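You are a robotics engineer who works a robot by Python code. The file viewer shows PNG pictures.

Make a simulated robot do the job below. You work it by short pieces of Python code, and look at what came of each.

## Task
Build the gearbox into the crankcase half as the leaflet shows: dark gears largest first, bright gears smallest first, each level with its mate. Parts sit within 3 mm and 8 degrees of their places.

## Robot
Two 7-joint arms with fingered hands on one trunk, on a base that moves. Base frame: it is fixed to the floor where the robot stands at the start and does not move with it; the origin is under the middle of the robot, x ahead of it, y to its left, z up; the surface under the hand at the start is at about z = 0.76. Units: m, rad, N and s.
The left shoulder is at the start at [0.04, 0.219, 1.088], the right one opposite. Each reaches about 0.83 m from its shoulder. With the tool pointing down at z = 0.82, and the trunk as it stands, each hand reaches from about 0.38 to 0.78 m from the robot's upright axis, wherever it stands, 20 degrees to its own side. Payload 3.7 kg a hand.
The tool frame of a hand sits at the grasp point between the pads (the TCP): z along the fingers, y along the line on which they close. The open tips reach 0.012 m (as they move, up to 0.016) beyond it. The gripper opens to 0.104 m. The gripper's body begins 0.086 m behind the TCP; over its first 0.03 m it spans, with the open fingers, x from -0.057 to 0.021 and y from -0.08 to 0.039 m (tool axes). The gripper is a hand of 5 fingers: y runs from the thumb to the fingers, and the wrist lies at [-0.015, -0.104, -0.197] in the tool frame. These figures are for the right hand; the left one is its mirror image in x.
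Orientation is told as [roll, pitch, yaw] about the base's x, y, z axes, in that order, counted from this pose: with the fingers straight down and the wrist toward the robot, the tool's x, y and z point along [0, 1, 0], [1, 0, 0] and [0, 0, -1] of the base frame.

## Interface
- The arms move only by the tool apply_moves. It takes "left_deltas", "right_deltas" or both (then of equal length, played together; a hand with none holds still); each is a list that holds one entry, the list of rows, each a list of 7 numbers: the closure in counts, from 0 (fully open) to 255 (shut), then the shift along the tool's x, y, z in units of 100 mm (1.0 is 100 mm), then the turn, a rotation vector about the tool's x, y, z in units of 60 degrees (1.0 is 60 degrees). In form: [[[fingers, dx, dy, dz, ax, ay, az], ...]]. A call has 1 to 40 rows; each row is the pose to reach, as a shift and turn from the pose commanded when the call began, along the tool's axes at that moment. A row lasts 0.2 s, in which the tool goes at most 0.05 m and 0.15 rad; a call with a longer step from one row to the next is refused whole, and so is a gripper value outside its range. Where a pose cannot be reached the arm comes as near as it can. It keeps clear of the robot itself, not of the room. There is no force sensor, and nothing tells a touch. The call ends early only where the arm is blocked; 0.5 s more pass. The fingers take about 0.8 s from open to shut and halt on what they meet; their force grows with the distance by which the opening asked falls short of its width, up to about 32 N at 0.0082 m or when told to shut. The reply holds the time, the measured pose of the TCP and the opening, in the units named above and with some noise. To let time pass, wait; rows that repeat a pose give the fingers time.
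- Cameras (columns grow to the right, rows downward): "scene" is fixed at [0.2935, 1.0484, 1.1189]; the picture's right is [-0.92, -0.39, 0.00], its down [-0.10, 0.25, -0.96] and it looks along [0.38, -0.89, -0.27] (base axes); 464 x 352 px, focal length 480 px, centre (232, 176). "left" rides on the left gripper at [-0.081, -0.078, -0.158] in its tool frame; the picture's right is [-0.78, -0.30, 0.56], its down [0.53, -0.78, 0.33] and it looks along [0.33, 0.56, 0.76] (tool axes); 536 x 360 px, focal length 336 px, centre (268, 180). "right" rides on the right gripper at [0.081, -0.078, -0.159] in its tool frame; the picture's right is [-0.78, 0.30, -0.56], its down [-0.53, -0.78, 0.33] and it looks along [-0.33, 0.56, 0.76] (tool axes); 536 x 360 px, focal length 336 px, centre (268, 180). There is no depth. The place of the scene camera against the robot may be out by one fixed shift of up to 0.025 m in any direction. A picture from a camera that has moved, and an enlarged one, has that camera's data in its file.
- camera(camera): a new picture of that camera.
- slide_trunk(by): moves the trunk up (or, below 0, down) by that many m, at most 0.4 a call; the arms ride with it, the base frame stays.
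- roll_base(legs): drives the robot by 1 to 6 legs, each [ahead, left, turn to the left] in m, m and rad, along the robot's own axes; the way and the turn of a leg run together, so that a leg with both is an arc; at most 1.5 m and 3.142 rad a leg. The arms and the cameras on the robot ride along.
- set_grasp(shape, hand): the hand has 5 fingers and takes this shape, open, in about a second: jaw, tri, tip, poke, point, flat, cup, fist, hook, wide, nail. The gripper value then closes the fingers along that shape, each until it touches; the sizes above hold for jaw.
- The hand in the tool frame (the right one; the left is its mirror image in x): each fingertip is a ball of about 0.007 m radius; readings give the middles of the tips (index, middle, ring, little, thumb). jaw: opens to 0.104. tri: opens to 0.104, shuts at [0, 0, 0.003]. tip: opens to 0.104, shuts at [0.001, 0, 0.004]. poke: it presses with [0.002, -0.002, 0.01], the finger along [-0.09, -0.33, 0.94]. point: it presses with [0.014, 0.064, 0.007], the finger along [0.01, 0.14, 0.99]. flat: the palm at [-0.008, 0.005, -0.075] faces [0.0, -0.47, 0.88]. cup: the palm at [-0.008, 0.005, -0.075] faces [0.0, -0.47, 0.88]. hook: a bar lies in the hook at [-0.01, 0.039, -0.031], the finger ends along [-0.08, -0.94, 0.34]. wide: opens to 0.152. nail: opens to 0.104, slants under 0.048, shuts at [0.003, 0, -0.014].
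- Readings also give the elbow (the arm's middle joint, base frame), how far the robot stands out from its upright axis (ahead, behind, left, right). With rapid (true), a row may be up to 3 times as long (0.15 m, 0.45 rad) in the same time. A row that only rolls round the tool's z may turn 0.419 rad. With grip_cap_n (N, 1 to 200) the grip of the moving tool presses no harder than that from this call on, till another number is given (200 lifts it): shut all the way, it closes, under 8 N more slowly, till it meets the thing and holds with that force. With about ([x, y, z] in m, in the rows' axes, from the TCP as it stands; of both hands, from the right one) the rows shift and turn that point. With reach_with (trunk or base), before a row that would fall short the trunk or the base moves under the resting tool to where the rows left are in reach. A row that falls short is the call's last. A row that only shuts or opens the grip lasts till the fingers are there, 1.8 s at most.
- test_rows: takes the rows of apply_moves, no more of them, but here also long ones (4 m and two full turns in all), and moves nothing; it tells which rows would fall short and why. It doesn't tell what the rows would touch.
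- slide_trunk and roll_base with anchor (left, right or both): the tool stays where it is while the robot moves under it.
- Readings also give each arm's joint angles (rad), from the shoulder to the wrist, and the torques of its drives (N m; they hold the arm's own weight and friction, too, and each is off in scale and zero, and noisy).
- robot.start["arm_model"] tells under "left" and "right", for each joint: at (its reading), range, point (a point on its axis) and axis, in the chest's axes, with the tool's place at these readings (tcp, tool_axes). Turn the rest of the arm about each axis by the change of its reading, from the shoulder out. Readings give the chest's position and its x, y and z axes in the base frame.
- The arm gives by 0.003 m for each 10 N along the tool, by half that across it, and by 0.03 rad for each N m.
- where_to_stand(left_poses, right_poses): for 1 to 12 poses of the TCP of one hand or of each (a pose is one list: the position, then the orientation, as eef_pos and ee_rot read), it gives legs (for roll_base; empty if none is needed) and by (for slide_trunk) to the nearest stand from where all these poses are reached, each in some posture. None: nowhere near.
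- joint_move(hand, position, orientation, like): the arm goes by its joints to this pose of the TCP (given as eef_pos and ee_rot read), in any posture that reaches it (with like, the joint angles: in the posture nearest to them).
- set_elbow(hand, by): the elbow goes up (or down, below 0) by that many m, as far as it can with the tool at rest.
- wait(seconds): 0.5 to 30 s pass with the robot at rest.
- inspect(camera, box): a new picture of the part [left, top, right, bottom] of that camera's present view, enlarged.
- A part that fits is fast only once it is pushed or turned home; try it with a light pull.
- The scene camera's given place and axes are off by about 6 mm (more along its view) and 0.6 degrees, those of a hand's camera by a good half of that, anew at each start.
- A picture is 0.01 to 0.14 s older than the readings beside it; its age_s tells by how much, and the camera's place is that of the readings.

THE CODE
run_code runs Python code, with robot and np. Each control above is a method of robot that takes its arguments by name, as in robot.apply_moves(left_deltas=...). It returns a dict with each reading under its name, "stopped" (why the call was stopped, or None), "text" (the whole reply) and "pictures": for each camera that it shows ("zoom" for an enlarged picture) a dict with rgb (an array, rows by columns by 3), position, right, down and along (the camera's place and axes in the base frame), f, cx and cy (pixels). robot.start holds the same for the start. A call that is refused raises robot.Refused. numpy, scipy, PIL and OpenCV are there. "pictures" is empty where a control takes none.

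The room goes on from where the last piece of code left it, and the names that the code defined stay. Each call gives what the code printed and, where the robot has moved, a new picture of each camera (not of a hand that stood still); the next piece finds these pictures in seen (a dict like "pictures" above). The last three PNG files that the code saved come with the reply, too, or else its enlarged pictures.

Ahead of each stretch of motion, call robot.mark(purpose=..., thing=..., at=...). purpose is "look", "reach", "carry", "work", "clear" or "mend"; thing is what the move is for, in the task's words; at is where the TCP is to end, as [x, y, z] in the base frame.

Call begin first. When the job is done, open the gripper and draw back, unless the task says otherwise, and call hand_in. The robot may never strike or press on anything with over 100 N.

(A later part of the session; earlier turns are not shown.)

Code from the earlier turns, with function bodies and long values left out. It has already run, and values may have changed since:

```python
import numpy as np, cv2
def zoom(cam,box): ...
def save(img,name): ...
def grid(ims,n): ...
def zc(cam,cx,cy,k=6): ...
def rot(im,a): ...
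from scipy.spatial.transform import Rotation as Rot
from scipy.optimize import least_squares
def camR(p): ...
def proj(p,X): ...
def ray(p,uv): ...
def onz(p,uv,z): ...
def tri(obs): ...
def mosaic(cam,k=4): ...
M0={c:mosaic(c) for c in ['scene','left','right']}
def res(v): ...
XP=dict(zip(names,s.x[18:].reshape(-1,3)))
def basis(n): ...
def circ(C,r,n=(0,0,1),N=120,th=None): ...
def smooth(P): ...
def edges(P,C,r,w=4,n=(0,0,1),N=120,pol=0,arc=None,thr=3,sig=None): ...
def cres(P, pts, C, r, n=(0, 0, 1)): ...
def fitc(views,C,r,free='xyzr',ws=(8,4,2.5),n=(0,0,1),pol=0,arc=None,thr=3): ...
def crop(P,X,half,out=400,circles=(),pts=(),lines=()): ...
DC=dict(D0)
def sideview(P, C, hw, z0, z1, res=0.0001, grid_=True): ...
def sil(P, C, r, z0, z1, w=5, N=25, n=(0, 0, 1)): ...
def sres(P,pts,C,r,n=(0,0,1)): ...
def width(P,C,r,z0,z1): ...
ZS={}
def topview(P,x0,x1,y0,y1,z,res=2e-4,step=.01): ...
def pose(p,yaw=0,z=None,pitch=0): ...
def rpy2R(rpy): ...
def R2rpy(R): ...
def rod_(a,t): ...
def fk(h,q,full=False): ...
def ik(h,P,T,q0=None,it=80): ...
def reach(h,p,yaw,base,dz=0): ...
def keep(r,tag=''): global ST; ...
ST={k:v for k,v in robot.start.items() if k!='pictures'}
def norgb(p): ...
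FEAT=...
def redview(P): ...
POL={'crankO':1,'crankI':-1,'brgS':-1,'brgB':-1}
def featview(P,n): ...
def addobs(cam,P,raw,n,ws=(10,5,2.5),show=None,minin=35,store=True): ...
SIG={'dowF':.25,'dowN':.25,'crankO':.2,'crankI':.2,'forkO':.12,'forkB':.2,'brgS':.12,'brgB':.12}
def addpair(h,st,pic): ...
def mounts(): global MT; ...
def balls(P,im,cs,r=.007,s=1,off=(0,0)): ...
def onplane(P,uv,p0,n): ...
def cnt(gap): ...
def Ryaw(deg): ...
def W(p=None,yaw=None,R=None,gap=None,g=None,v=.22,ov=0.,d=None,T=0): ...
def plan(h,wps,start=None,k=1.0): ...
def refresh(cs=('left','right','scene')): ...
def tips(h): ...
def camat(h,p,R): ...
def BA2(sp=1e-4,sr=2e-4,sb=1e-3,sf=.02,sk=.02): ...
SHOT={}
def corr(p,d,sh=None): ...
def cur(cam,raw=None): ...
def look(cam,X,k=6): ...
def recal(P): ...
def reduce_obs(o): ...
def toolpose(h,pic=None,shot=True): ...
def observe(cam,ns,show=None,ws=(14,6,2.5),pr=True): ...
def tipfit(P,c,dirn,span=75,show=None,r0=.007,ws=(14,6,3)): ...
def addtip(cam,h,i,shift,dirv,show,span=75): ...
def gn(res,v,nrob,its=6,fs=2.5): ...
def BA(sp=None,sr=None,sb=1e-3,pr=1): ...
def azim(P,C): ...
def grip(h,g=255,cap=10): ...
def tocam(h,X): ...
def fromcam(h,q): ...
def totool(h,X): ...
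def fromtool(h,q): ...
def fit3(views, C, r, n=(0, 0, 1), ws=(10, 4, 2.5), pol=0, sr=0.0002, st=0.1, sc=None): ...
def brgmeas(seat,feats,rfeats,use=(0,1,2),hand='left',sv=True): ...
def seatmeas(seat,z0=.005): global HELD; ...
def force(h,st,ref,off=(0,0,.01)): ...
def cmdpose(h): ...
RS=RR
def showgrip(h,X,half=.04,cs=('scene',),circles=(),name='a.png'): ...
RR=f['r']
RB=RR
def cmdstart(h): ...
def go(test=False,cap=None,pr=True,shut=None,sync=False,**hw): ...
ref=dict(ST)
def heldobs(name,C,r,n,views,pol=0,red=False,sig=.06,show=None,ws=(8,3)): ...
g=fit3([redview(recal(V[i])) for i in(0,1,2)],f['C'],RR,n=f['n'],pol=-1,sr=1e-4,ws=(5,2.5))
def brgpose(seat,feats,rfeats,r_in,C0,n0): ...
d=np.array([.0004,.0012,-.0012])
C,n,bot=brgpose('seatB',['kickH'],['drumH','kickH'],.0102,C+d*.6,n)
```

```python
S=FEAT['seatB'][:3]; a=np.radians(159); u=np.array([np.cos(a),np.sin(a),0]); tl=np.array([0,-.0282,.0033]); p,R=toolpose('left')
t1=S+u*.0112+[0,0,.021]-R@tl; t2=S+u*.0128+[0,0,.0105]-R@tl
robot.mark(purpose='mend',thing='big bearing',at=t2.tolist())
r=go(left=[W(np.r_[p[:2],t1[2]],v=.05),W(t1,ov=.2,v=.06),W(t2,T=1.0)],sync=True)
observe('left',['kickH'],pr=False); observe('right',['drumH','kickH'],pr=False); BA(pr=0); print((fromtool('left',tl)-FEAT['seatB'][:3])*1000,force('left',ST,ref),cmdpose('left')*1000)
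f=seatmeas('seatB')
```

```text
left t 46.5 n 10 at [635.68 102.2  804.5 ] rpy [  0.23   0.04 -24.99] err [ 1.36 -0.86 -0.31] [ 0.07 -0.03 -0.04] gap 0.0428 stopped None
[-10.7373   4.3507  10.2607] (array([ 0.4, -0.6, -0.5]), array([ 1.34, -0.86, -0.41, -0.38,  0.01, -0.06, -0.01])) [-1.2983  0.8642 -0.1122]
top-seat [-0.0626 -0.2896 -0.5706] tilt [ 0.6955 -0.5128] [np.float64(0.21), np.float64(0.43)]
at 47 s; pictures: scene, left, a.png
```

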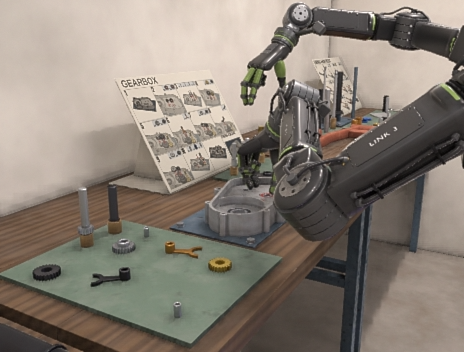

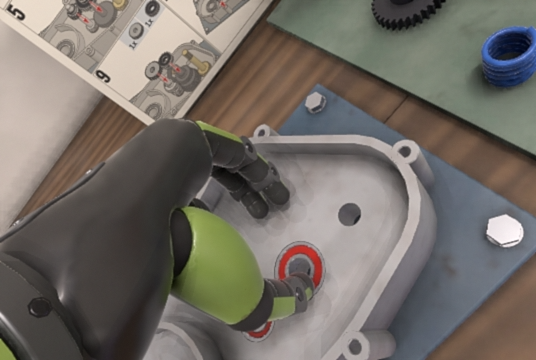

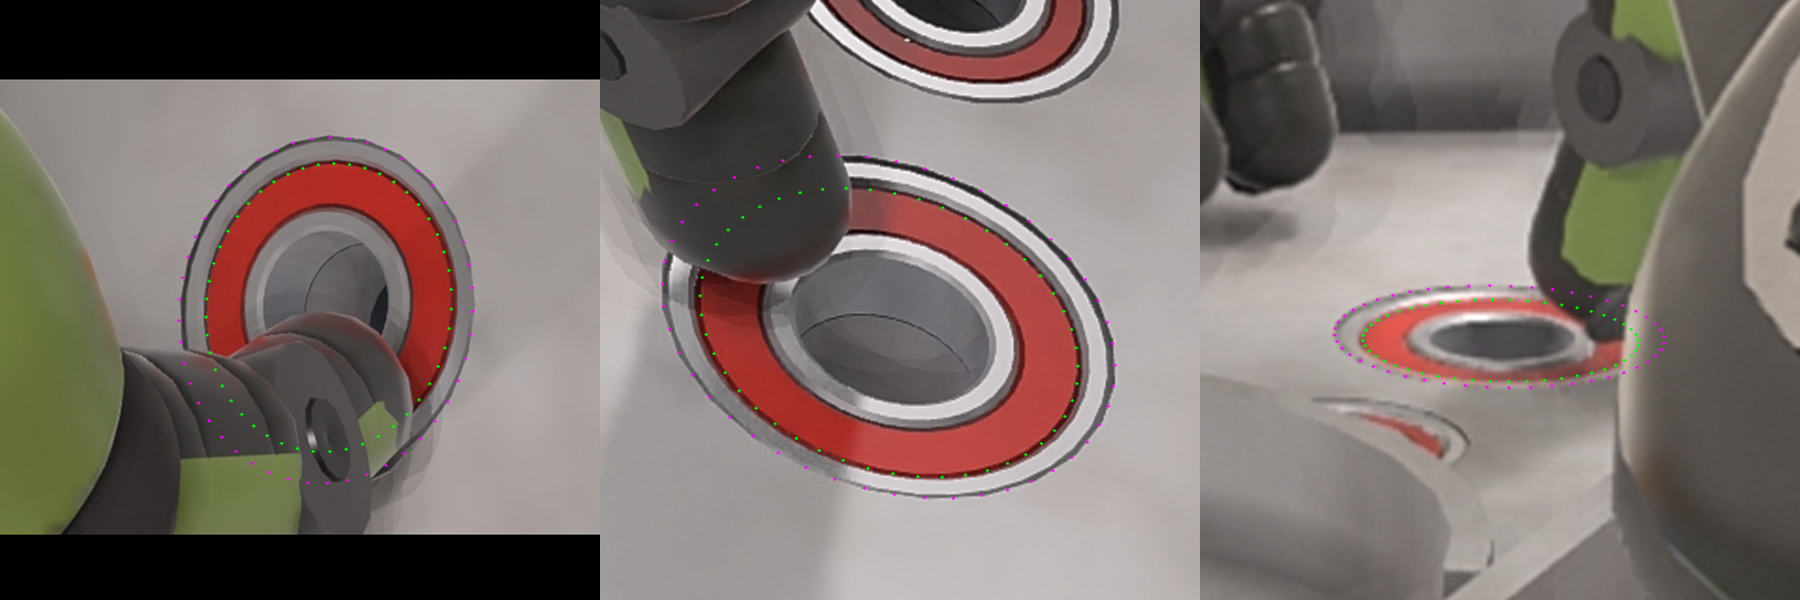

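```python
FEAT['brgBs']=np.r_[f['C'],RB]; FEAT['brgSs']=np.r_[FEAT['seatS'][:3]+[0,0,-.0006],RS]; POL['brgBs']=-1; POL['brgSs']=-1; SIG['brgBs']=SIG['brgSs']=.15
observe('right',['brgSs','brgBs']); observe('left',['brgBs']); BA(pr=0)
def fitcyl(views,C,r,spans,n=(0,0,1),ws=(10,4,2.5),st=.1,sr=2e-4):
    # C: a point on the axis; spans: list of (height from, height to, radius) relative to C along the axis
    n=np.array(n,float); v=np.r_[C[:2],n[:2]/n[2],0]; v0=v.copy(); nn=lambda u:np.array([u[2],u[3],1.]); cc=lambda u:np.array([u[0],u[1],C[2]])
    for w in ws:
        E=[[sil(P,cc(v),s[2]+v[4],C[2]+s[0],C[2]+s[1],w,N=max(5,int((s[1]-s[0])/.0012)),n=nn(v)) for s in (spans[i] if isinstance(spans,dict) else spans)] for i,P in enumerate(views)]
        def rs(u): return [np.concatenate([sres(P,e,cc(u),s[2]+u[4],nn(u)) for e,s in zip(Es,(spans[i] if isinstance(spans,dict) else spans))]) for i,(P,Es) in enumerate(zip(views,E))]
        def f(u):
            e=np.concatenate(rs(u)); fs=max(w/6,.35); e=np.sign(e)*fs*np.sqrt(np.log1p((e/fs)**2))
            return np.r_[e,u[4]/sr,(u[2:4]-v0[2:4])/st,(u[:2]-v0[:2])/.02]
        v=least_squares(f,v,x_scale=[1e-4,1e-4,1e-2,1e-2,1e-4]).x
    return dict(C=cc(v),n=nn(v)/np.linalg.norm(nn(v)),tilt=np.degrees(v[2:4]),dr=v[4],med=[np.round(np.median(np.abs(e)),2) for e in rs(v)],E=E)
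def cyllines(P,C,n,spans):
    out=[]
    for a,b_,r in spans:
        for sg in(-1,1):
            ps=[]
            for t in(a,b_):
                A=np.array(C)+n*t/n[2]; e=np.cross(A-P['position'],n); e/=np.linalg.norm(e); ps.append(A+sg*r*e)
            out.append(ps)
    return out
def old(cam):
    P=corr(M0[cam],DC[cam],SHOT.get((cam,0))); P.pop('_s',None); return P
sft=FEAT['gearY'][:3]-XP['gearY']; SH={}; ims=[]
for k,cam,r0,sp in[('outShaft','left',.0081,(-.05,-.004)),('inShaft','left',.0068,(-.055,-.004)),('rod','right',.0048,(-.035,-.003)),('drum','right',.0169,(-.06,-.015))]:
    C=XP[k]+(sft if cam=='left' else FEAT['D1'][:3]-XP['D1']); V=[old(cam),recal(dict(raw=ZS[k]['raw'] if 'raw' in ZS[k] else None,cam='scene',t=0))]
    V[1]['rgb']=ZS[k]['rgb']
    g=fitcyl(V,C,r0,[(sp[0],sp[1],r0)],st=1e-4); t=fitc(V[:1],g['C'],r0-.0009 if k!='drum' else .005,free='z',ws=(6,3)); SH[k]=t['C']; print(k,g['C']*1000,g['dr']*2000,g['med'],'top',t['C'][2]*1000,t['med'])
    for P in V: ims.append(crop(P,t['C']-[0,0,.03],.045,420,[(t['C'],t['r'])],lines=cyllines(P,g['C'],g['n'],[(sp[0],sp[1],r0+g['dr'])])))
save(grid(ims,4),'a.png')
```

```text
right brgSs ok [-0.2  -0.06] dr 0.02 med 0.15 [106]
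right brgBs ok [-0.03  0.11] dr -0.04 med 0.23 [76]
left brgBs ok [-0.   -0.09] dr -0.15 med 0.13 [80]
outShaft [828.9192 369.948  857.9448] -0.04509748469070447 [np.float64(0.07), np.float64(0.2)] top 857.615944318135 0.5568848957496969
inShaft [836.4148 439.5103 871.7303] 0.14096893483573938 [np.float64(0.32), np.float64(0.17)] top 871.8241736452995 0.7702692424892281
rod [780.0379 -81.5234 853.6911] 0.14941692020076763 [np.float64(0.16), np.float64(1.03)] top 853.3851493026682 0.5131622575727997
drum [ 771.7505 -155.5772  853.2165] 0.08295728670229119 [np.float64(0.37), np.float64(0.27)] top 853.7924306448276 0.7202797463396862
at 47 s; pictures: a.png
```

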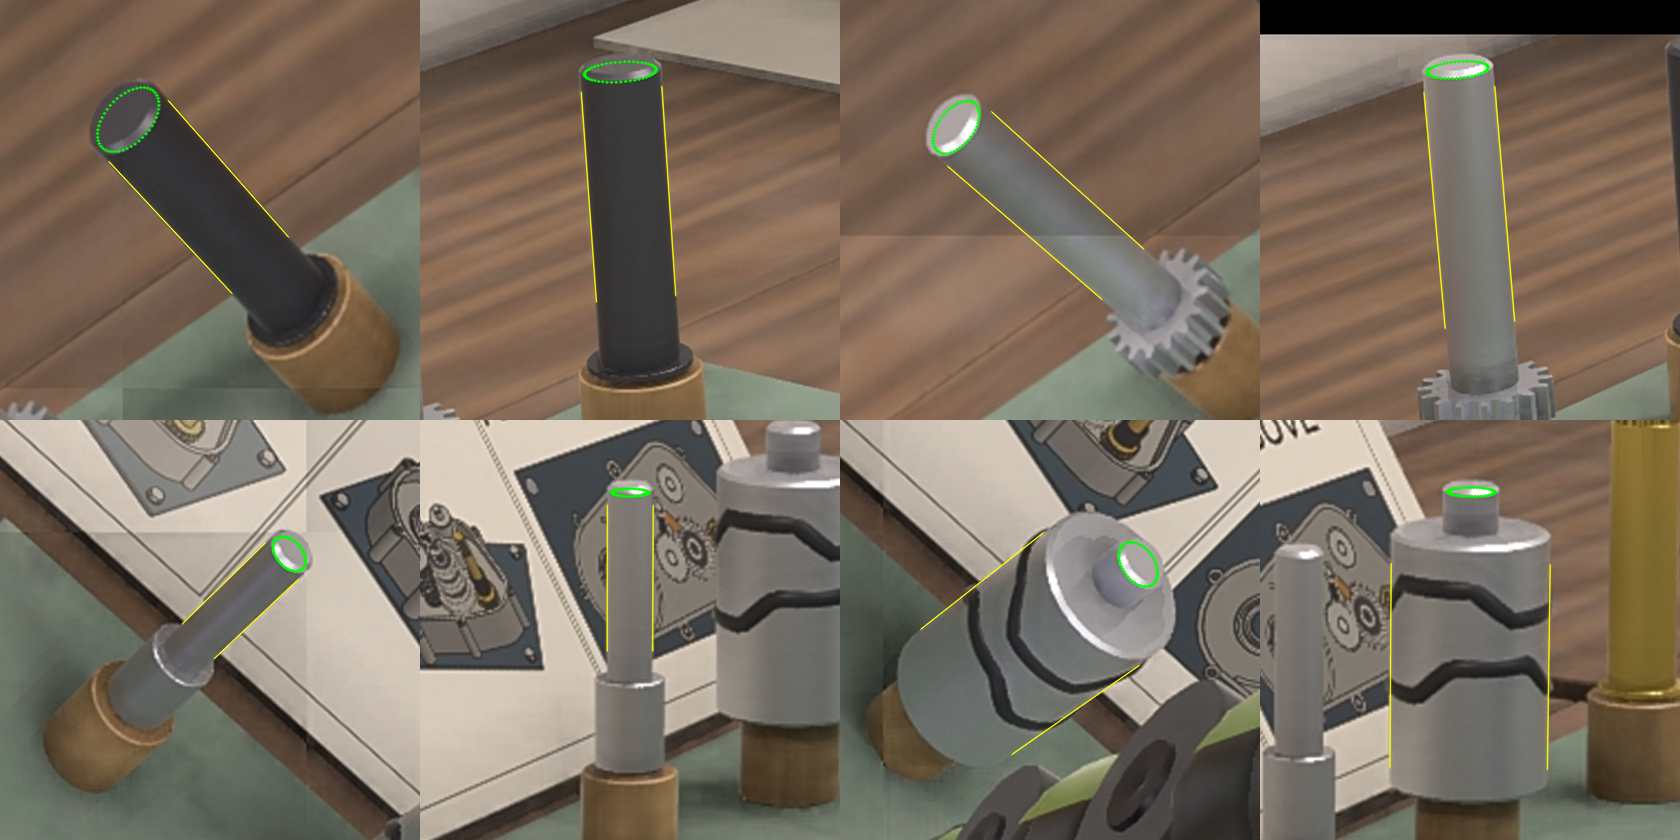

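```python
R=Ryaw(-25); C=SH['outShaft']; tgt=np.r_[C[:2],.845]-R@[0,.0015,0]; p=toolpose('left')[0]
robot.mark(purpose='reach',thing='dark shaft',at=(tgt-[0,0,.004]).tolist())
r=go(left=[W(np.r_[p[:2],.89],v=.15),W(np.r_[tgt[:2],.89],R=R,gap=.036,ov=.6),W(tgt,v=.1,ov=.25)],sync=True)
sh=[]; observe('left',['forkO','gearY'],sh,ws=(25,8,3))
V=[look('left',C-[0,0,.035],2.5),look('scene',C-[0,0,.04],5)]
g=fitcyl(V,C,.0081,[(-.058,-.03,.0081)],st=1e-4,ws=(14,5,2.5)); print(g['C']*1000,g['med'],totool('left',g['C'])*1000,cmdpose('left')*1000)
T=tips('left')[[0,1,4]]
save(grid([crop(P,C-[0,0,.035],.06,700,[(t,.007,t-P['position']) for t in T],lines=cyllines(P,g['C'],g['n'],[(-.058,-.03,.0081)])) for P in V],2),'a.png')
```

```text
left t 50.2 n 16 at [826.48 369.81 842.53] rpy [  0.11   0.25 -25.12] err [-1.08 -0.78 -2.47] [ 0.2   0.18 -0.12] gap 0.0363 stopped None
left forkO out of view
left gearY out of view
[829.4392 369.3005 857.6159] [np.float64(0.37), np.float64(0.11)] [  0.8252   2.8245 -15.094 ] [0.6774 0.7256 1.2921]
at 50 s; pictures: scene, left, a.png
```

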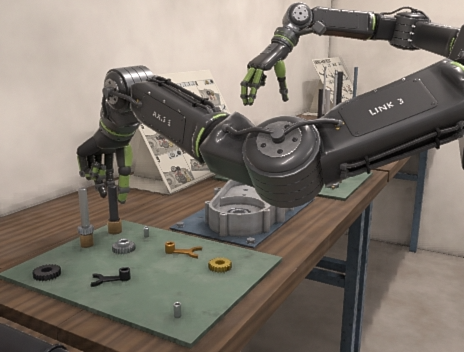

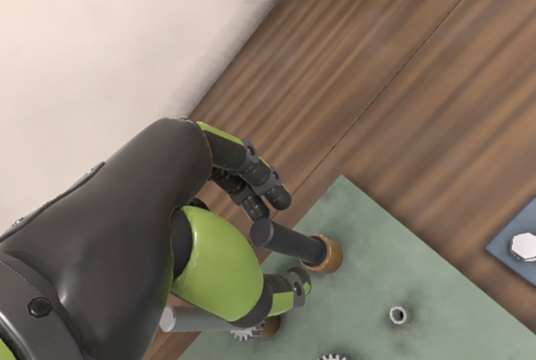

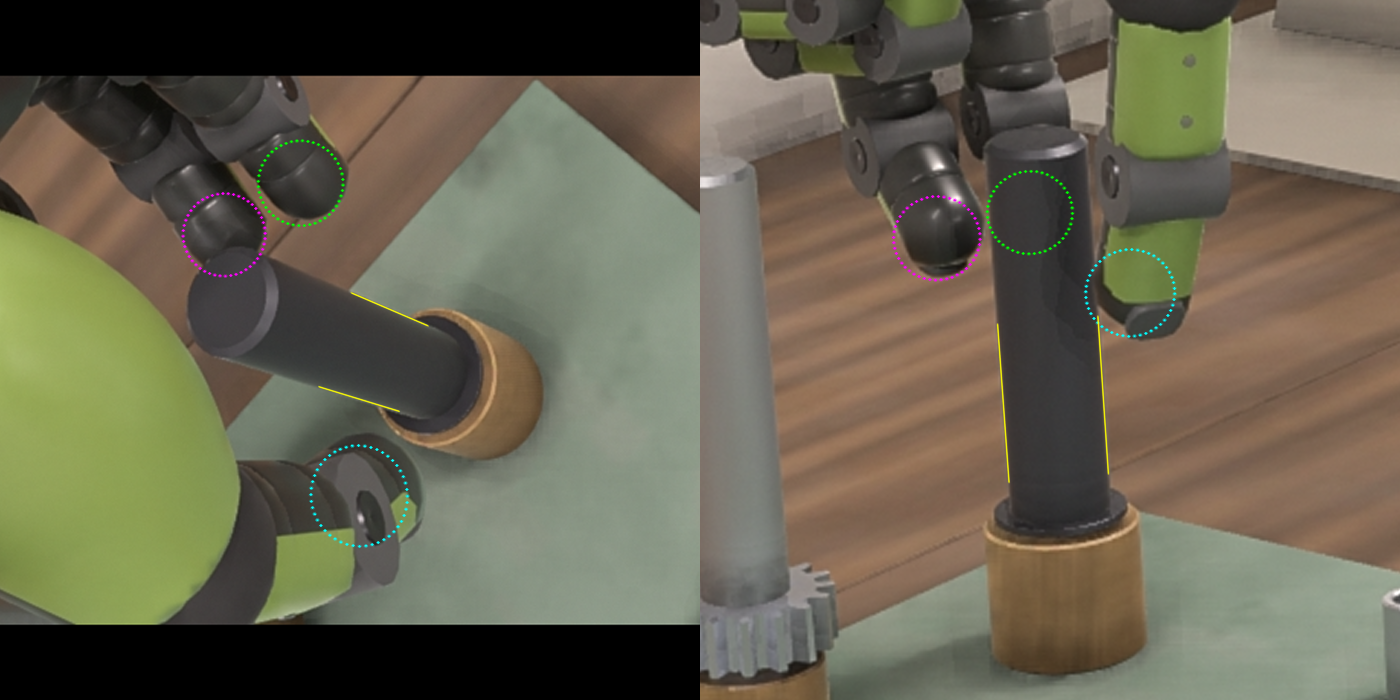

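```python
r=grip('left',255,8)
robot.mark(purpose='carry',thing='dark shaft',at=[.619,.112,.842])
r=go(left=[W(d=[0,0,.05],v=.06)])
p,R=toolpose('left'); C=fromtool('left',[0,.002,-.015])
V=[look('left',C-[0,0,.045],2.5),look('scene',C-[0,0,.045],4.5)]
g=fitcyl(V,C,.0081,[(-.058,-.028,.0081)],ws=(20,8,3)); print(g['C']*1000,g['tilt'],g['med'],totool('left',g['C'])*1000,ST['left_fingertips'])
save(grid([crop(P,C-[0,0,.045],.06,700,lines=cyllines(P,g['C'],g['n'],[(-.058,-.028,.0081)])) for P in V],2),'a.png')
```

```text
t 51.7 gap 0.0085 [[-0.0084, 0.0085, 0.0041], [0.0085, 0.0122, 0.0045], [-0.0001, -0.0147, 0.0031]] None
left t 53.6 n 7 at [827.8  370.52 895.35] rpy [ -0.04   0.09 -25.08] err [1.05 1.08 2.3 ] [-0.18 -0.07  0.05] gap 0.0087 stopped None
[828.8971 371.9605 910.3512] [-0.5038  1.1515] [np.float64(0.41), np.float64(0.48)] [  1.7573   0.3624 -14.9986] [[-0.0082, 0.0083, 0.0033], [0.0085, 0.0122, 0.0045], [0.024, -0.0049, -0.0651], [0.0371, -0.0053, -0.0709], [0.0002, -0.0134, 0.0035]]
at 54 s; pictures: scene, left, a.png
```

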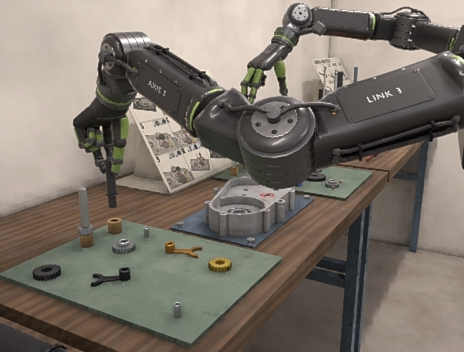

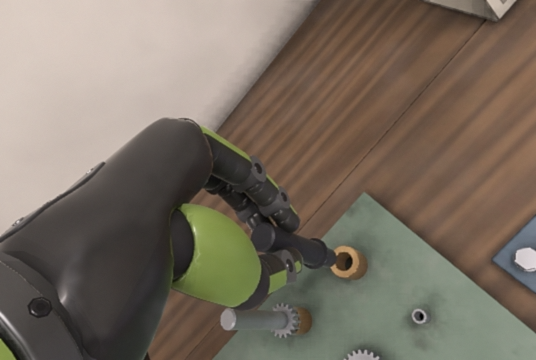

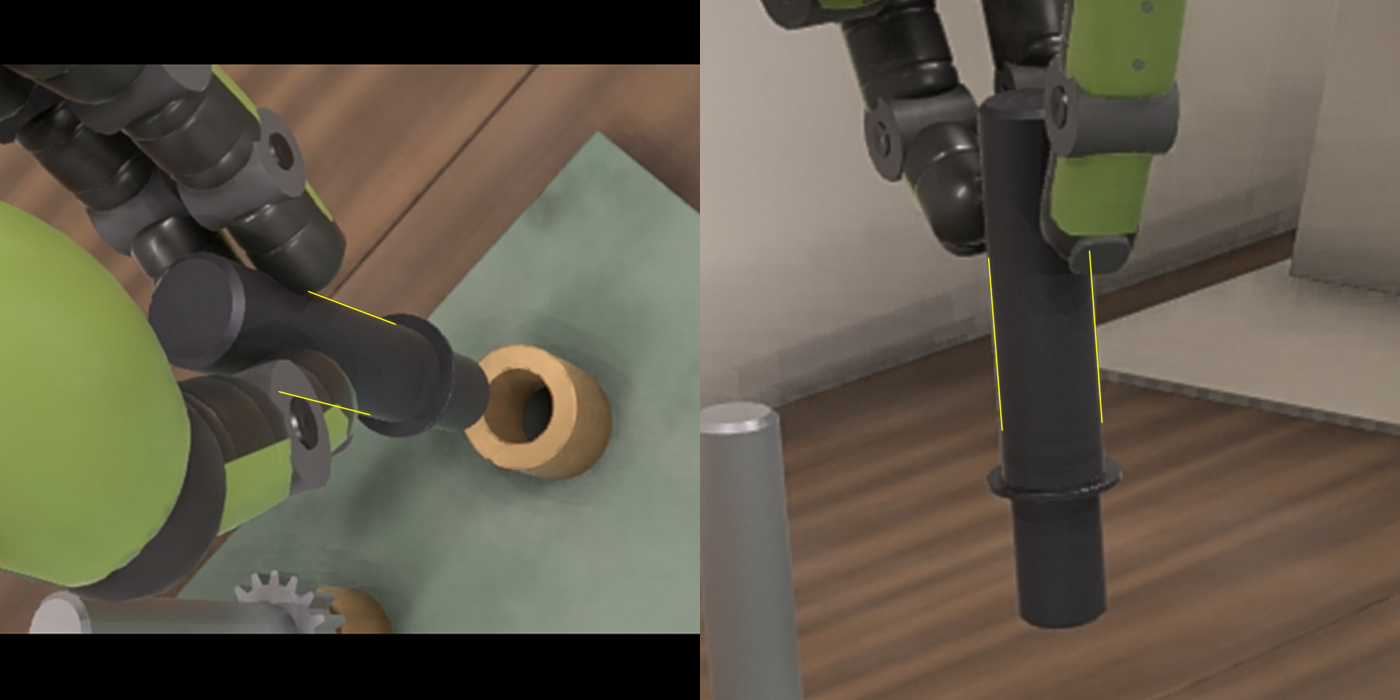

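```python
P=V[1]; n=g['n']; ax=lambda t:g['C']+n*t
def endfit(P,g,t0,r,side,ws=(10,4,2)):
    a=azim(P,g['C'])+(0 if side=='near' else 180); t=t0; n=g['n']
    for w in ws:
        e=edges(P,g['C']+n*t,r,w,n,N=40,arc=(a-55,a+55))
        t=least_squares(lambda x:cres(P,e,g['C']+n*x[0],r,n),[t],loss='cauchy',f_scale=w/5,x_scale=1e-4).x[0]
    return t,np.median(np.abs(cres(P,e,g['C']+n*t,r,n)))
print('stub',width(P,ax(-.078),.0073,ax(-.084)[2],ax(-.072)[2]))
tb=endfit(P,g,-.087,.0073,'near'); tf=endfit(P,g,-.0665,.0108,'near',ws=(5,2)); tt=endfit(P,g,0,.0073,'far',ws=(6,2)); print(tb,tf,tt)
save(crop(P,ax(-.045),.055,800,[(ax(tb[0]),.0073,n),(ax(tf[0]),.0108,n),(ax(tt[0]),.0073,n)]),'a.png')
p,R=toolpose('left'); HT=totool('left',ax(tb[0])); HN=R.T@n; print(HT*1000,HN)
```

```text
stub (np.float64(-0.38), np.float64(14.21))
(np.float64(-0.09114067074463145), np.float64(0.23553232906219623)) (np.float64(-0.06602593954950854), np.float64(0.3500973058401955)) (np.float64(-0.001544194192485344), np.float64(0.23114066278331907))
[ 0.4983  2.0058 76.1185] [ 0.0138 -0.018  -0.9997]
at 54 s; pictures: a.png
```

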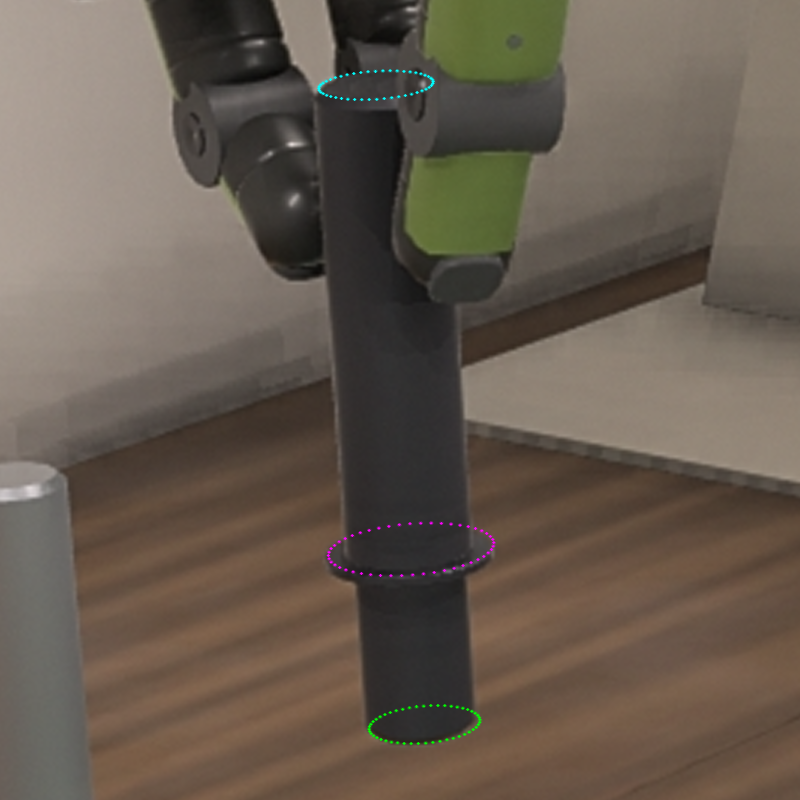

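```python
def upright(R,hn):
    n=R@hn; a=np.cross(n,[0,0,1]); return Rot.from_rotvec(a/np.linalg.norm(a)*np.arcsin(np.linalg.norm(a))).as_matrix()@R
Rn=upright(Ryaw(-25),HN); S=FEAT['seatB'][:3]; tgt=S+[0,0,.008]-Rn@HT; p=toolpose('left')[0]
robot.mark(purpose='carry',thing='dark shaft',at=(tgt-[0,0,.031]).tolist())
r=go(left=[W(np.r_[p[:2],.912],v=.1),W(np.r_[tgt[:2],.912],R=Rn,v=.18,ov=.8),W(tgt,v=.06,ov=.25)],sync=True); ref=dict(ST)
def shaftmeas(h,target,spans,r_end,feats,use,half=.03,ws=(16,6,2.5),zoomk=None,endcams=None):
    global HT,HN
    for c,fs in feats.items(): observe(c,fs,ws=(20,8,3),pr=False)
    BA(pr=0); p,R=toolpose(h); tip=p+R@HT; n=R@HN; mid=tip+n*.025
    V=[look(c,mid,(zoomk or {}).get(c,{h:3.0}.get(c,5.5))) for c in use]
    sp={i:spans[c] for i,c in enumerate(use)} if isinstance(spans,dict) else spans
    g=fitcyl(V,tip,0,sp,n=n,ws=ws,st=.03,sr=1e-4); ts=[endfit(P,g,0,r_end,'near',ws=(12,5,2)) for P in V]
    good=[t for (t,m),c in zip(ts,use) if m<.6 and (endcams is None or c in endcams)]; t=np.median(good) if good else 0
    tip=g['C']+g['n']*t; print('tip-target',(tip-target)*1000,'tilt',g['tilt'],'dr %.2f'%(g['dr']*1000),g['med'],'ends',np.round(np.array(ts)*[1000,1],2).tolist(),'in hand',totool(h,tip)*1000,'was',HT*1000)
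    HT=totool(h,tip); HN=R.T@g['n']
    save(grid([crop(P,tip+n*.018,half*1.3,600,[(tip,r_end,g['n']),(target,r_end+.0003)],lines=cyllines(P,g['C'],g['n'],sp[i] if isinstance(sp,dict) else sp)) for i,P in enumerate(V)],len(V)),'a.png')
    return tip,g['n']
SPO=[(.003,.017,.0072),(.028,.055,.0081)]
tip,n=shaftmeas('left',FEAT['seatB'][:3],SPO,.0072,{'left':['kickH','drumH','dowN'],'right':['kickH','drumH','rodH','brgBs']},['left','right','scene'])
```

```text
left t 57.4 n 18 at [620.06 108.07 875.34] rpy [  0.5    1.11 -24.8 ] err [ 0.59 -1.13  0.21] [-0.23  0.19  0.2 ] gap 0.0101 stopped None
left dowN out of view
tip-target [-0.8139 -2.0611  9.5111] tilt [1.3357 0.5044] dr 0.16 [np.float64(0.43), np.float64(0.3), np.float64(0.3)] ends [[-6.71, 1.11], [3.41, 0.36], [-3.61, 0.28]] in hand [-0.5727  0.7483 76.2331] was [ 0.4983  2.0058 76.1185]
at 57 s; pictures: scene, left, a.png
```

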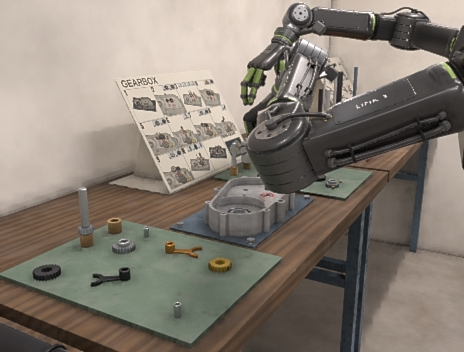

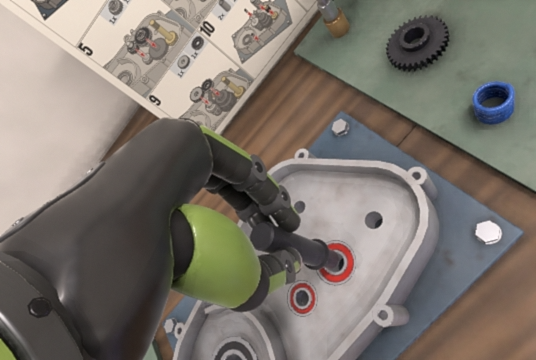

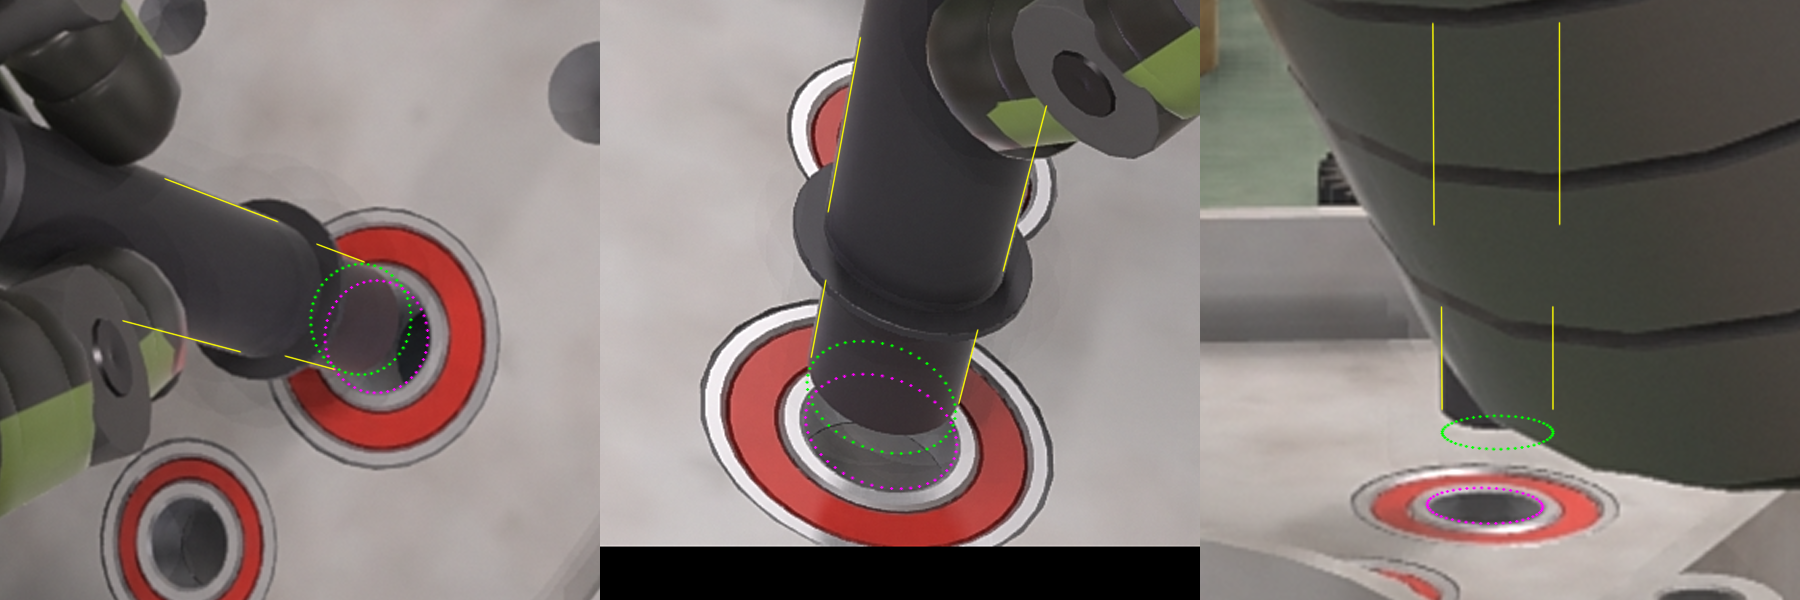

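```python
V=[look('left',tip+n*.04,2.2),look('right',tip+n*.02,5)]
g=dict(C=tip,n=n); ims=[]
for P in V:
    a=endfit(P,g,.0034,.0072,'near',ws=(6,2)); b_=endfit(P,g,.026,.0108,'near',ws=(10,4,2)); c=endfit(P,g,.090,.0073,'far',ws=(12,4,2)) if P['cam']=='left' else (0,0); print(P['cam'],a,b_,c)
    ims.append(crop(P,tip+n*(.05 if P['cam']=='left' else .018),.04 if P['cam']=='left' else .028,750,[(tip+n*a[0],.0072,n),(tip+n*b_[0],.0108,n),(tip+n*c[0],.0073,n)]))
save(grid(ims,2),'a.png'); print(toolpose('left')[0]*1000,tip*1000,SHOT[('left',ST['time_s'])]*1000,ST['left_fingertips'])
```

```text
left (np.float64(0.0019440936850731352), np.float64(0.6430849296624128)) (np.float64(0.027636327141630508), np.float64(0.47865126766978894)) (np.float64(0.09181582610204946), np.float64(0.3196308652688297))
right (np.float64(0.003518195303939872), np.float64(0.28372940157298954)) (np.float64(0.027822397936883167), np.float64(0.22070005274787347)) (0, 0)
[620.4773 107.8905 876.7532] [619.8791 108.2793 800.5176] [-0.8912 -0.746  -0.8432  0.2507 -0.2095  0.1354] [[-0.0087, 0.0078, 0.0029], [0.0085, 0.0122, 0.0045], [0.024, -0.0049, -0.0651], [0.0371, -0.0053, -0.0709], [0.0005, -0.0128, 0.0034]]
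at 57 s; pictures: a.png
```

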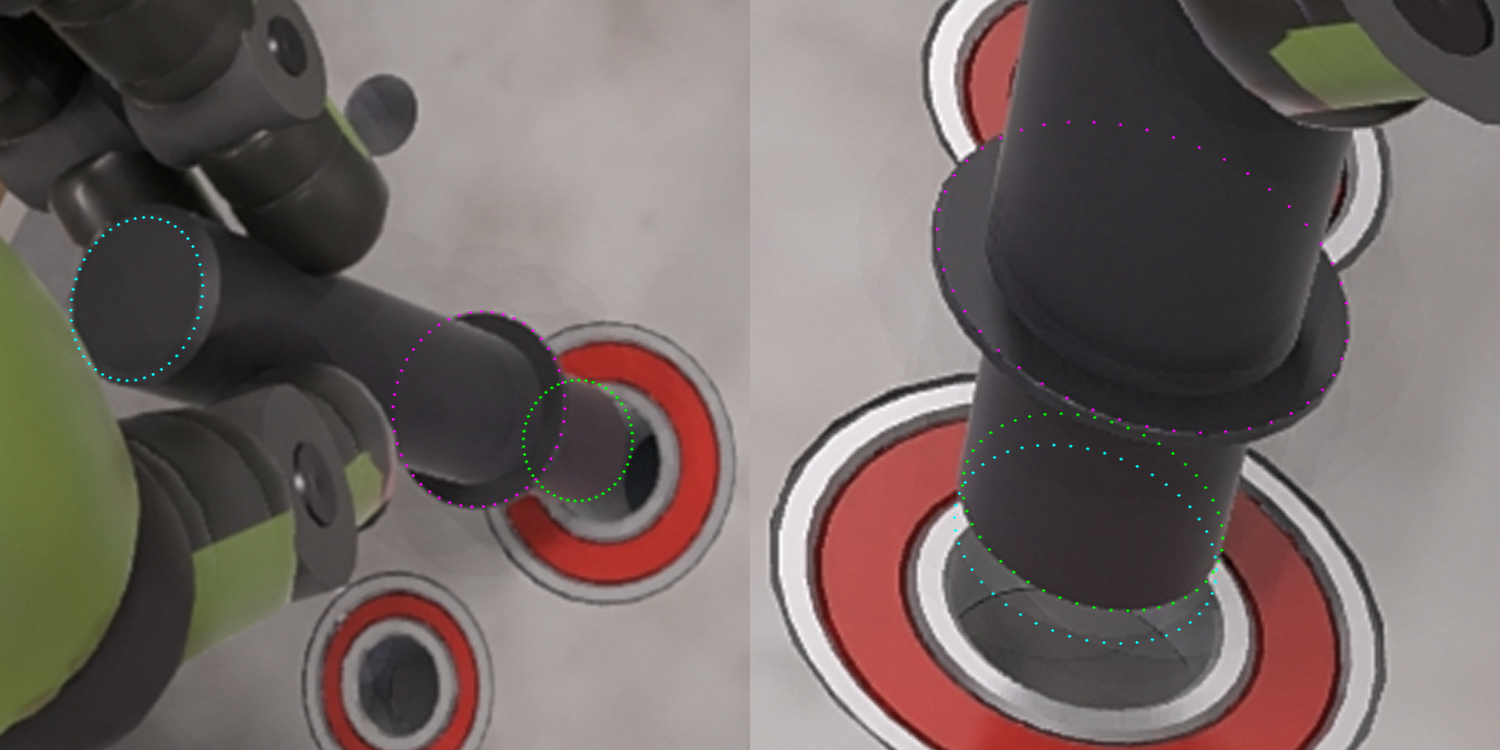

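```python
tip=tip+n*.0026; HT=totool('left',tip)
def aim(h,target,fixtilt=True,**kw):
    p,R=toolpose(h); Rn=upright(R,HN) if fixtilt else R; return W(np.array(target)-Rn@HT,R=Rn,**kw)
S=FEAT['seatB'][:3]
r=go(left=[aim('left',S+[0,0,.0025],T=.8)]); print(force('left',ST,ref))
SPO=[(.003,.015,.0073),(.028,.055,.0082)]
tip,n=shaftmeas('left',FEAT['seatB'][:3],SPO,.0072,{'left':['kickH','drumH','brgSs'],'right':['kickH','drumH','rodH']},['left','right'],ws=(10,4,2.5))
```

```text
left t 58.5 n 4 at [619.95 106.94 867.9 ] rpy [  1.27  -0.02 -24.87] err [ 0.43 -2.36  0.73] [-0.28  0.   -0.08] gap 0.0101 stopped None
(array([ 0.3, -0.5, -0.6]), array([-0.08, -0.95, -0.1 ,  0.  , -0.07, -0.08,  0.05]))
tip-target [ 1.0754 -0.4184  2.9569] tilt [0.1198 0.3361] dr 0.11 [np.float64(0.41), np.float64(0.4)] ends [[-5.85, 0.6], [0.42, 0.13]] in hand [-0.0544  1.0904 73.2222] was [-0.5035  0.7441 73.634 ]
at 59 s; pictures: scene, left, a.png
```

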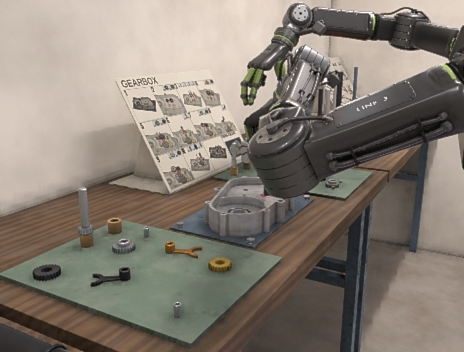

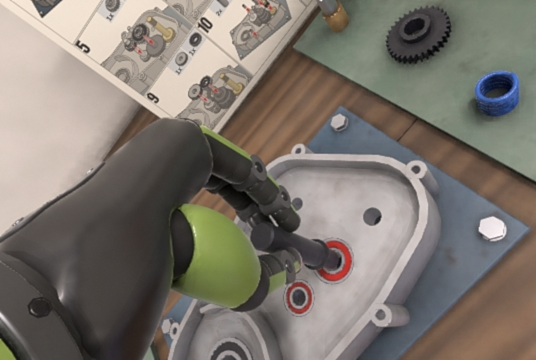

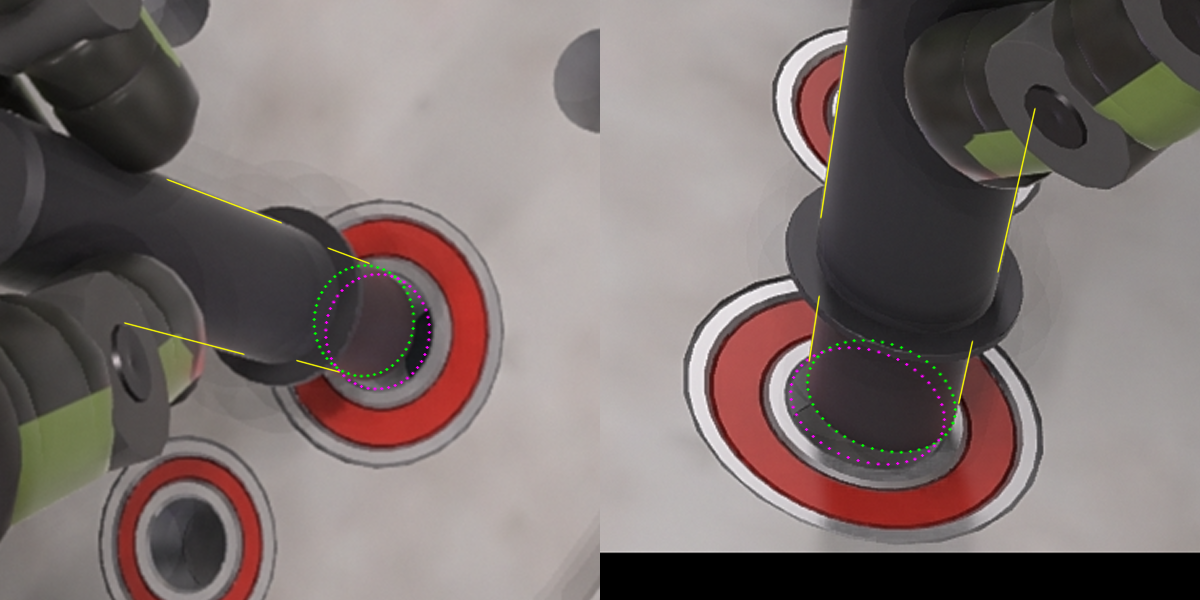

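```python
r=go(left=[W(d=[-.0013,.0003,-.001],T=.4),W(d=[0,0,-.007],T=.8,ov=.2)]); print(force('left',ST,ref))
tip,n=shaftmeas('left',FEAT['seatB'][:3],[(.008,.014,.0073),(.028,.055,.0082)],.0072,{'left':['kickH','drumH','brgSs'],'right':['kickH','drumH','rodH']},['left','right'],ws=(10,4,2.5),endcams=[])
```

```text
left t 60.0 n 6 at [617.54 109.97 857.98] rpy [  1.41  -0.07 -24.75] err [-1.27  0.71 -1.23] [ 0.1  -0.11  0.11] gap 0.01 stopped None
(array([-0.6,  0.3,  0.4]), array([-0.27, -0.5 , -0.16,  0.24, -0.1 , -0.07,  0.1 ]))
tip-target [-0.4083  0.0418 -5.8734] tilt [-0.4758  0.2499] dr 0.09 [np.float64(0.25), np.float64(0.25)] ends [[-0.6, 0.4], [0.91, 0.49]] in hand [-0.1802  1.6453 73.2199] was [-0.0544  1.0904 73.2222]
at 60 s; pictures: scene, left, a.png
```

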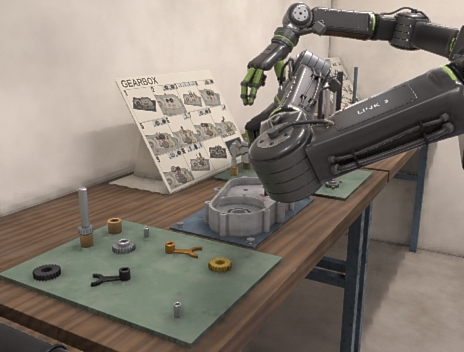

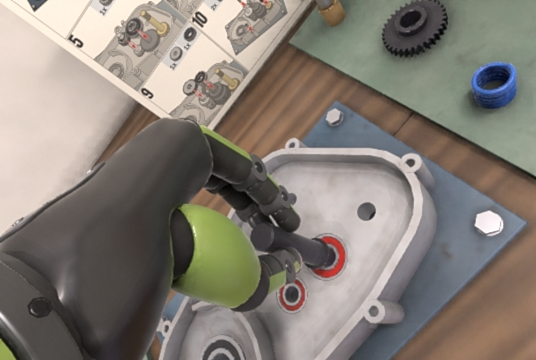

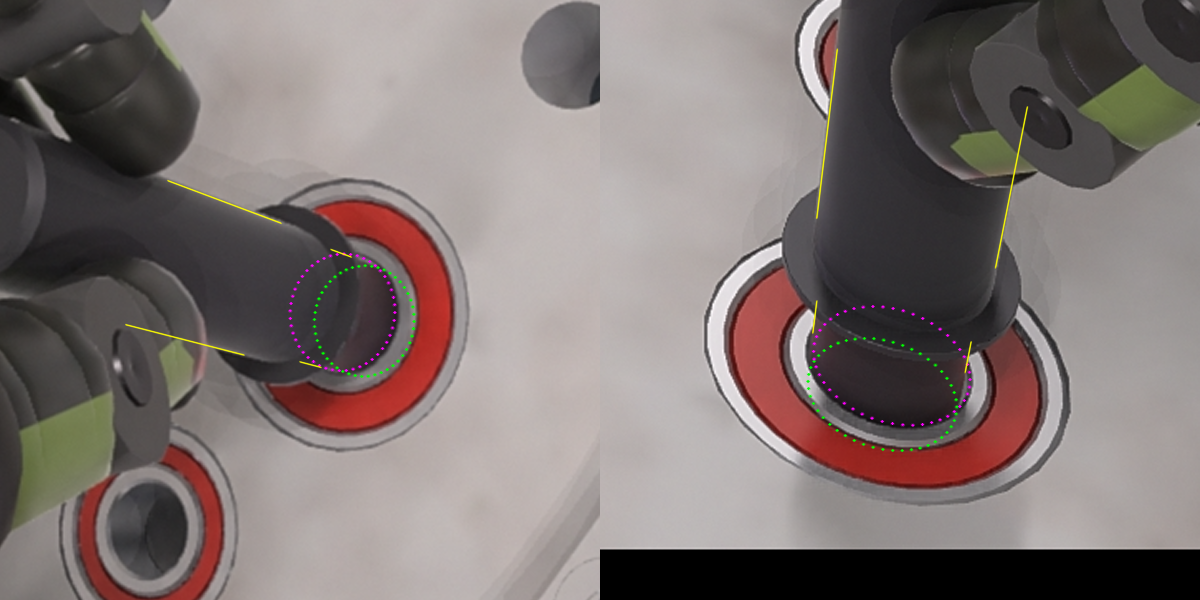

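```python
r=go(left=[W(d=[.0006,0,-.0185],v=.03)]); print(force('left',ST,ref))
observe('right',['kickH','drumH','rodH'],pr=False); observe('left',['kickH','drumH','brgSs'],pr=False); BA(pr=0)
S=FEAT['seatB'][:3]; V=[look('right',S+[0,0,.01],6),look('left',S+[0,0,.01],4)]; g=dict(C=S,n=np.array([0,0,1.]))
t=endfit(V[0],g,.002,.0108,'near',ws=(14,5,2)); print(t,(fromtool('left',HT)-S)*1000)
save(grid([crop(P,S+[0,0,.01],.03,600,[(S+[0,0,t[0]],.0108)]) for P in V],2),'a.png')
```

```text
left t 61.2 n 5 at [618.15 111.13 841.93] rpy [  1.45  -0.   -24.81] err [-0.51  1.56  2.15] [ 0.06  0.05 -0.06] gap 0.0101 stopped None
(array([-1. ,  0.8, -0.9]), array([-0.48,  0.24,  0.04,  0.22, -0.04,  0.01,  0.01]))
(np.float64(0.0015240844409533764), np.float64(0.18559479270462065)) [  0.604    0.6877 -22.54  ]
at 61 s; pictures: scene, left, a.png
```

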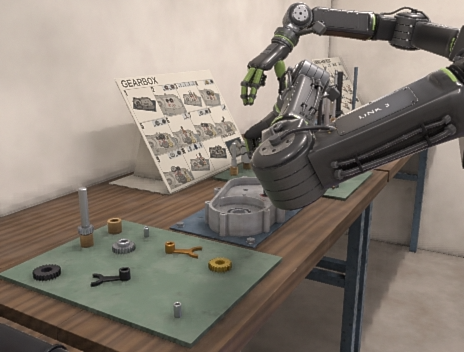

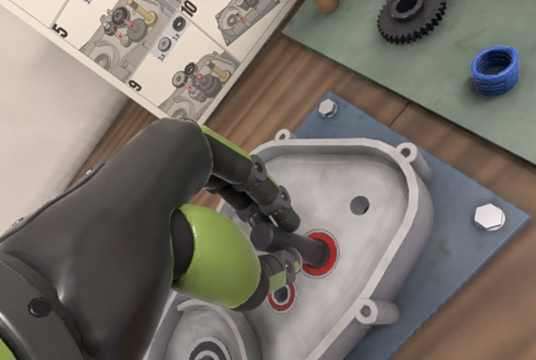

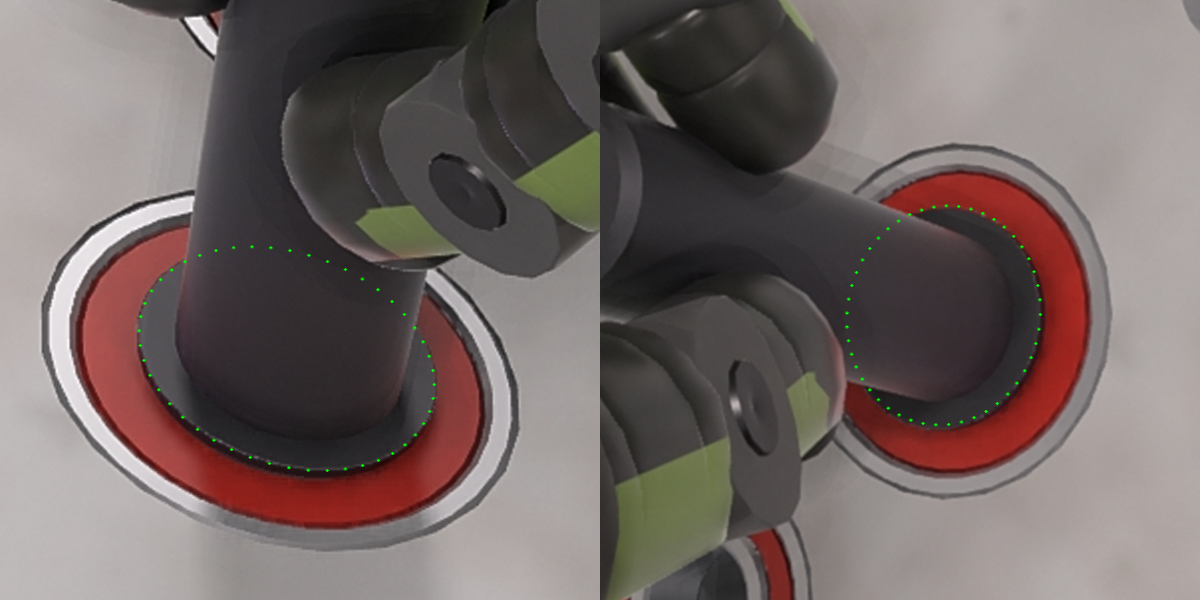

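```python
R=Ryaw(-25); C=SH['inShaft']; tgt=np.r_[C[:2],.857]-R@[.0005,.002,0]+[.001,.0005,.001]; p=toolpose('left')[0]
robot.mark(purpose='clear',thing='dark shaft',at=[p[0],p[1],.90])
r=go(left=[W(gap=.034),W(np.r_[p[:2],.895],v=.12,ov=.1)],pr=False)
robot.mark(purpose='reach',thing='bright shaft',at=tgt.tolist())
r=go(left=[W(np.r_[tgt[:2],.90],R=R),W(tgt,v=.1,ov=.25)],sync=True)
V=[look('left',C-[0,0,.035],2.5),look('scene',C-[0,0,.04],5)]
g=fitcyl(V,C,0,[(-.058,-.03,.0068)],st=1e-4,ws=(14,5,2.5)); print(g['C']*1000,g['med'],totool('left',g['C'])*1000,cmdpose('left')*1000)
T=tips('left')[[0,1,4]]
save(grid([crop(P,C-[0,0,.035],.06,700,[(t,.007,t-P['position']) for t in T],lines=cyllines(P,g['C'],g['n'],[(-.058,-.03,.0068)])) for P in V],2),'a.png')
```

```text
left t 67.8 n 16 at [833.85 439.67 857.65] rpy [  0.39   0.32 -24.97] err [-1.54 -0.73 -0.35] [0.49 0.12 0.03] gap 0.0354 stopped None
[837.0717 438.8631 871.8242] [np.float64(0.7), np.float64(0.28)] [  0.7227   3.1845 -14.1849] [1.538  0.9971 2.1941]
at 68 s; pictures: scene, left, a.png
```

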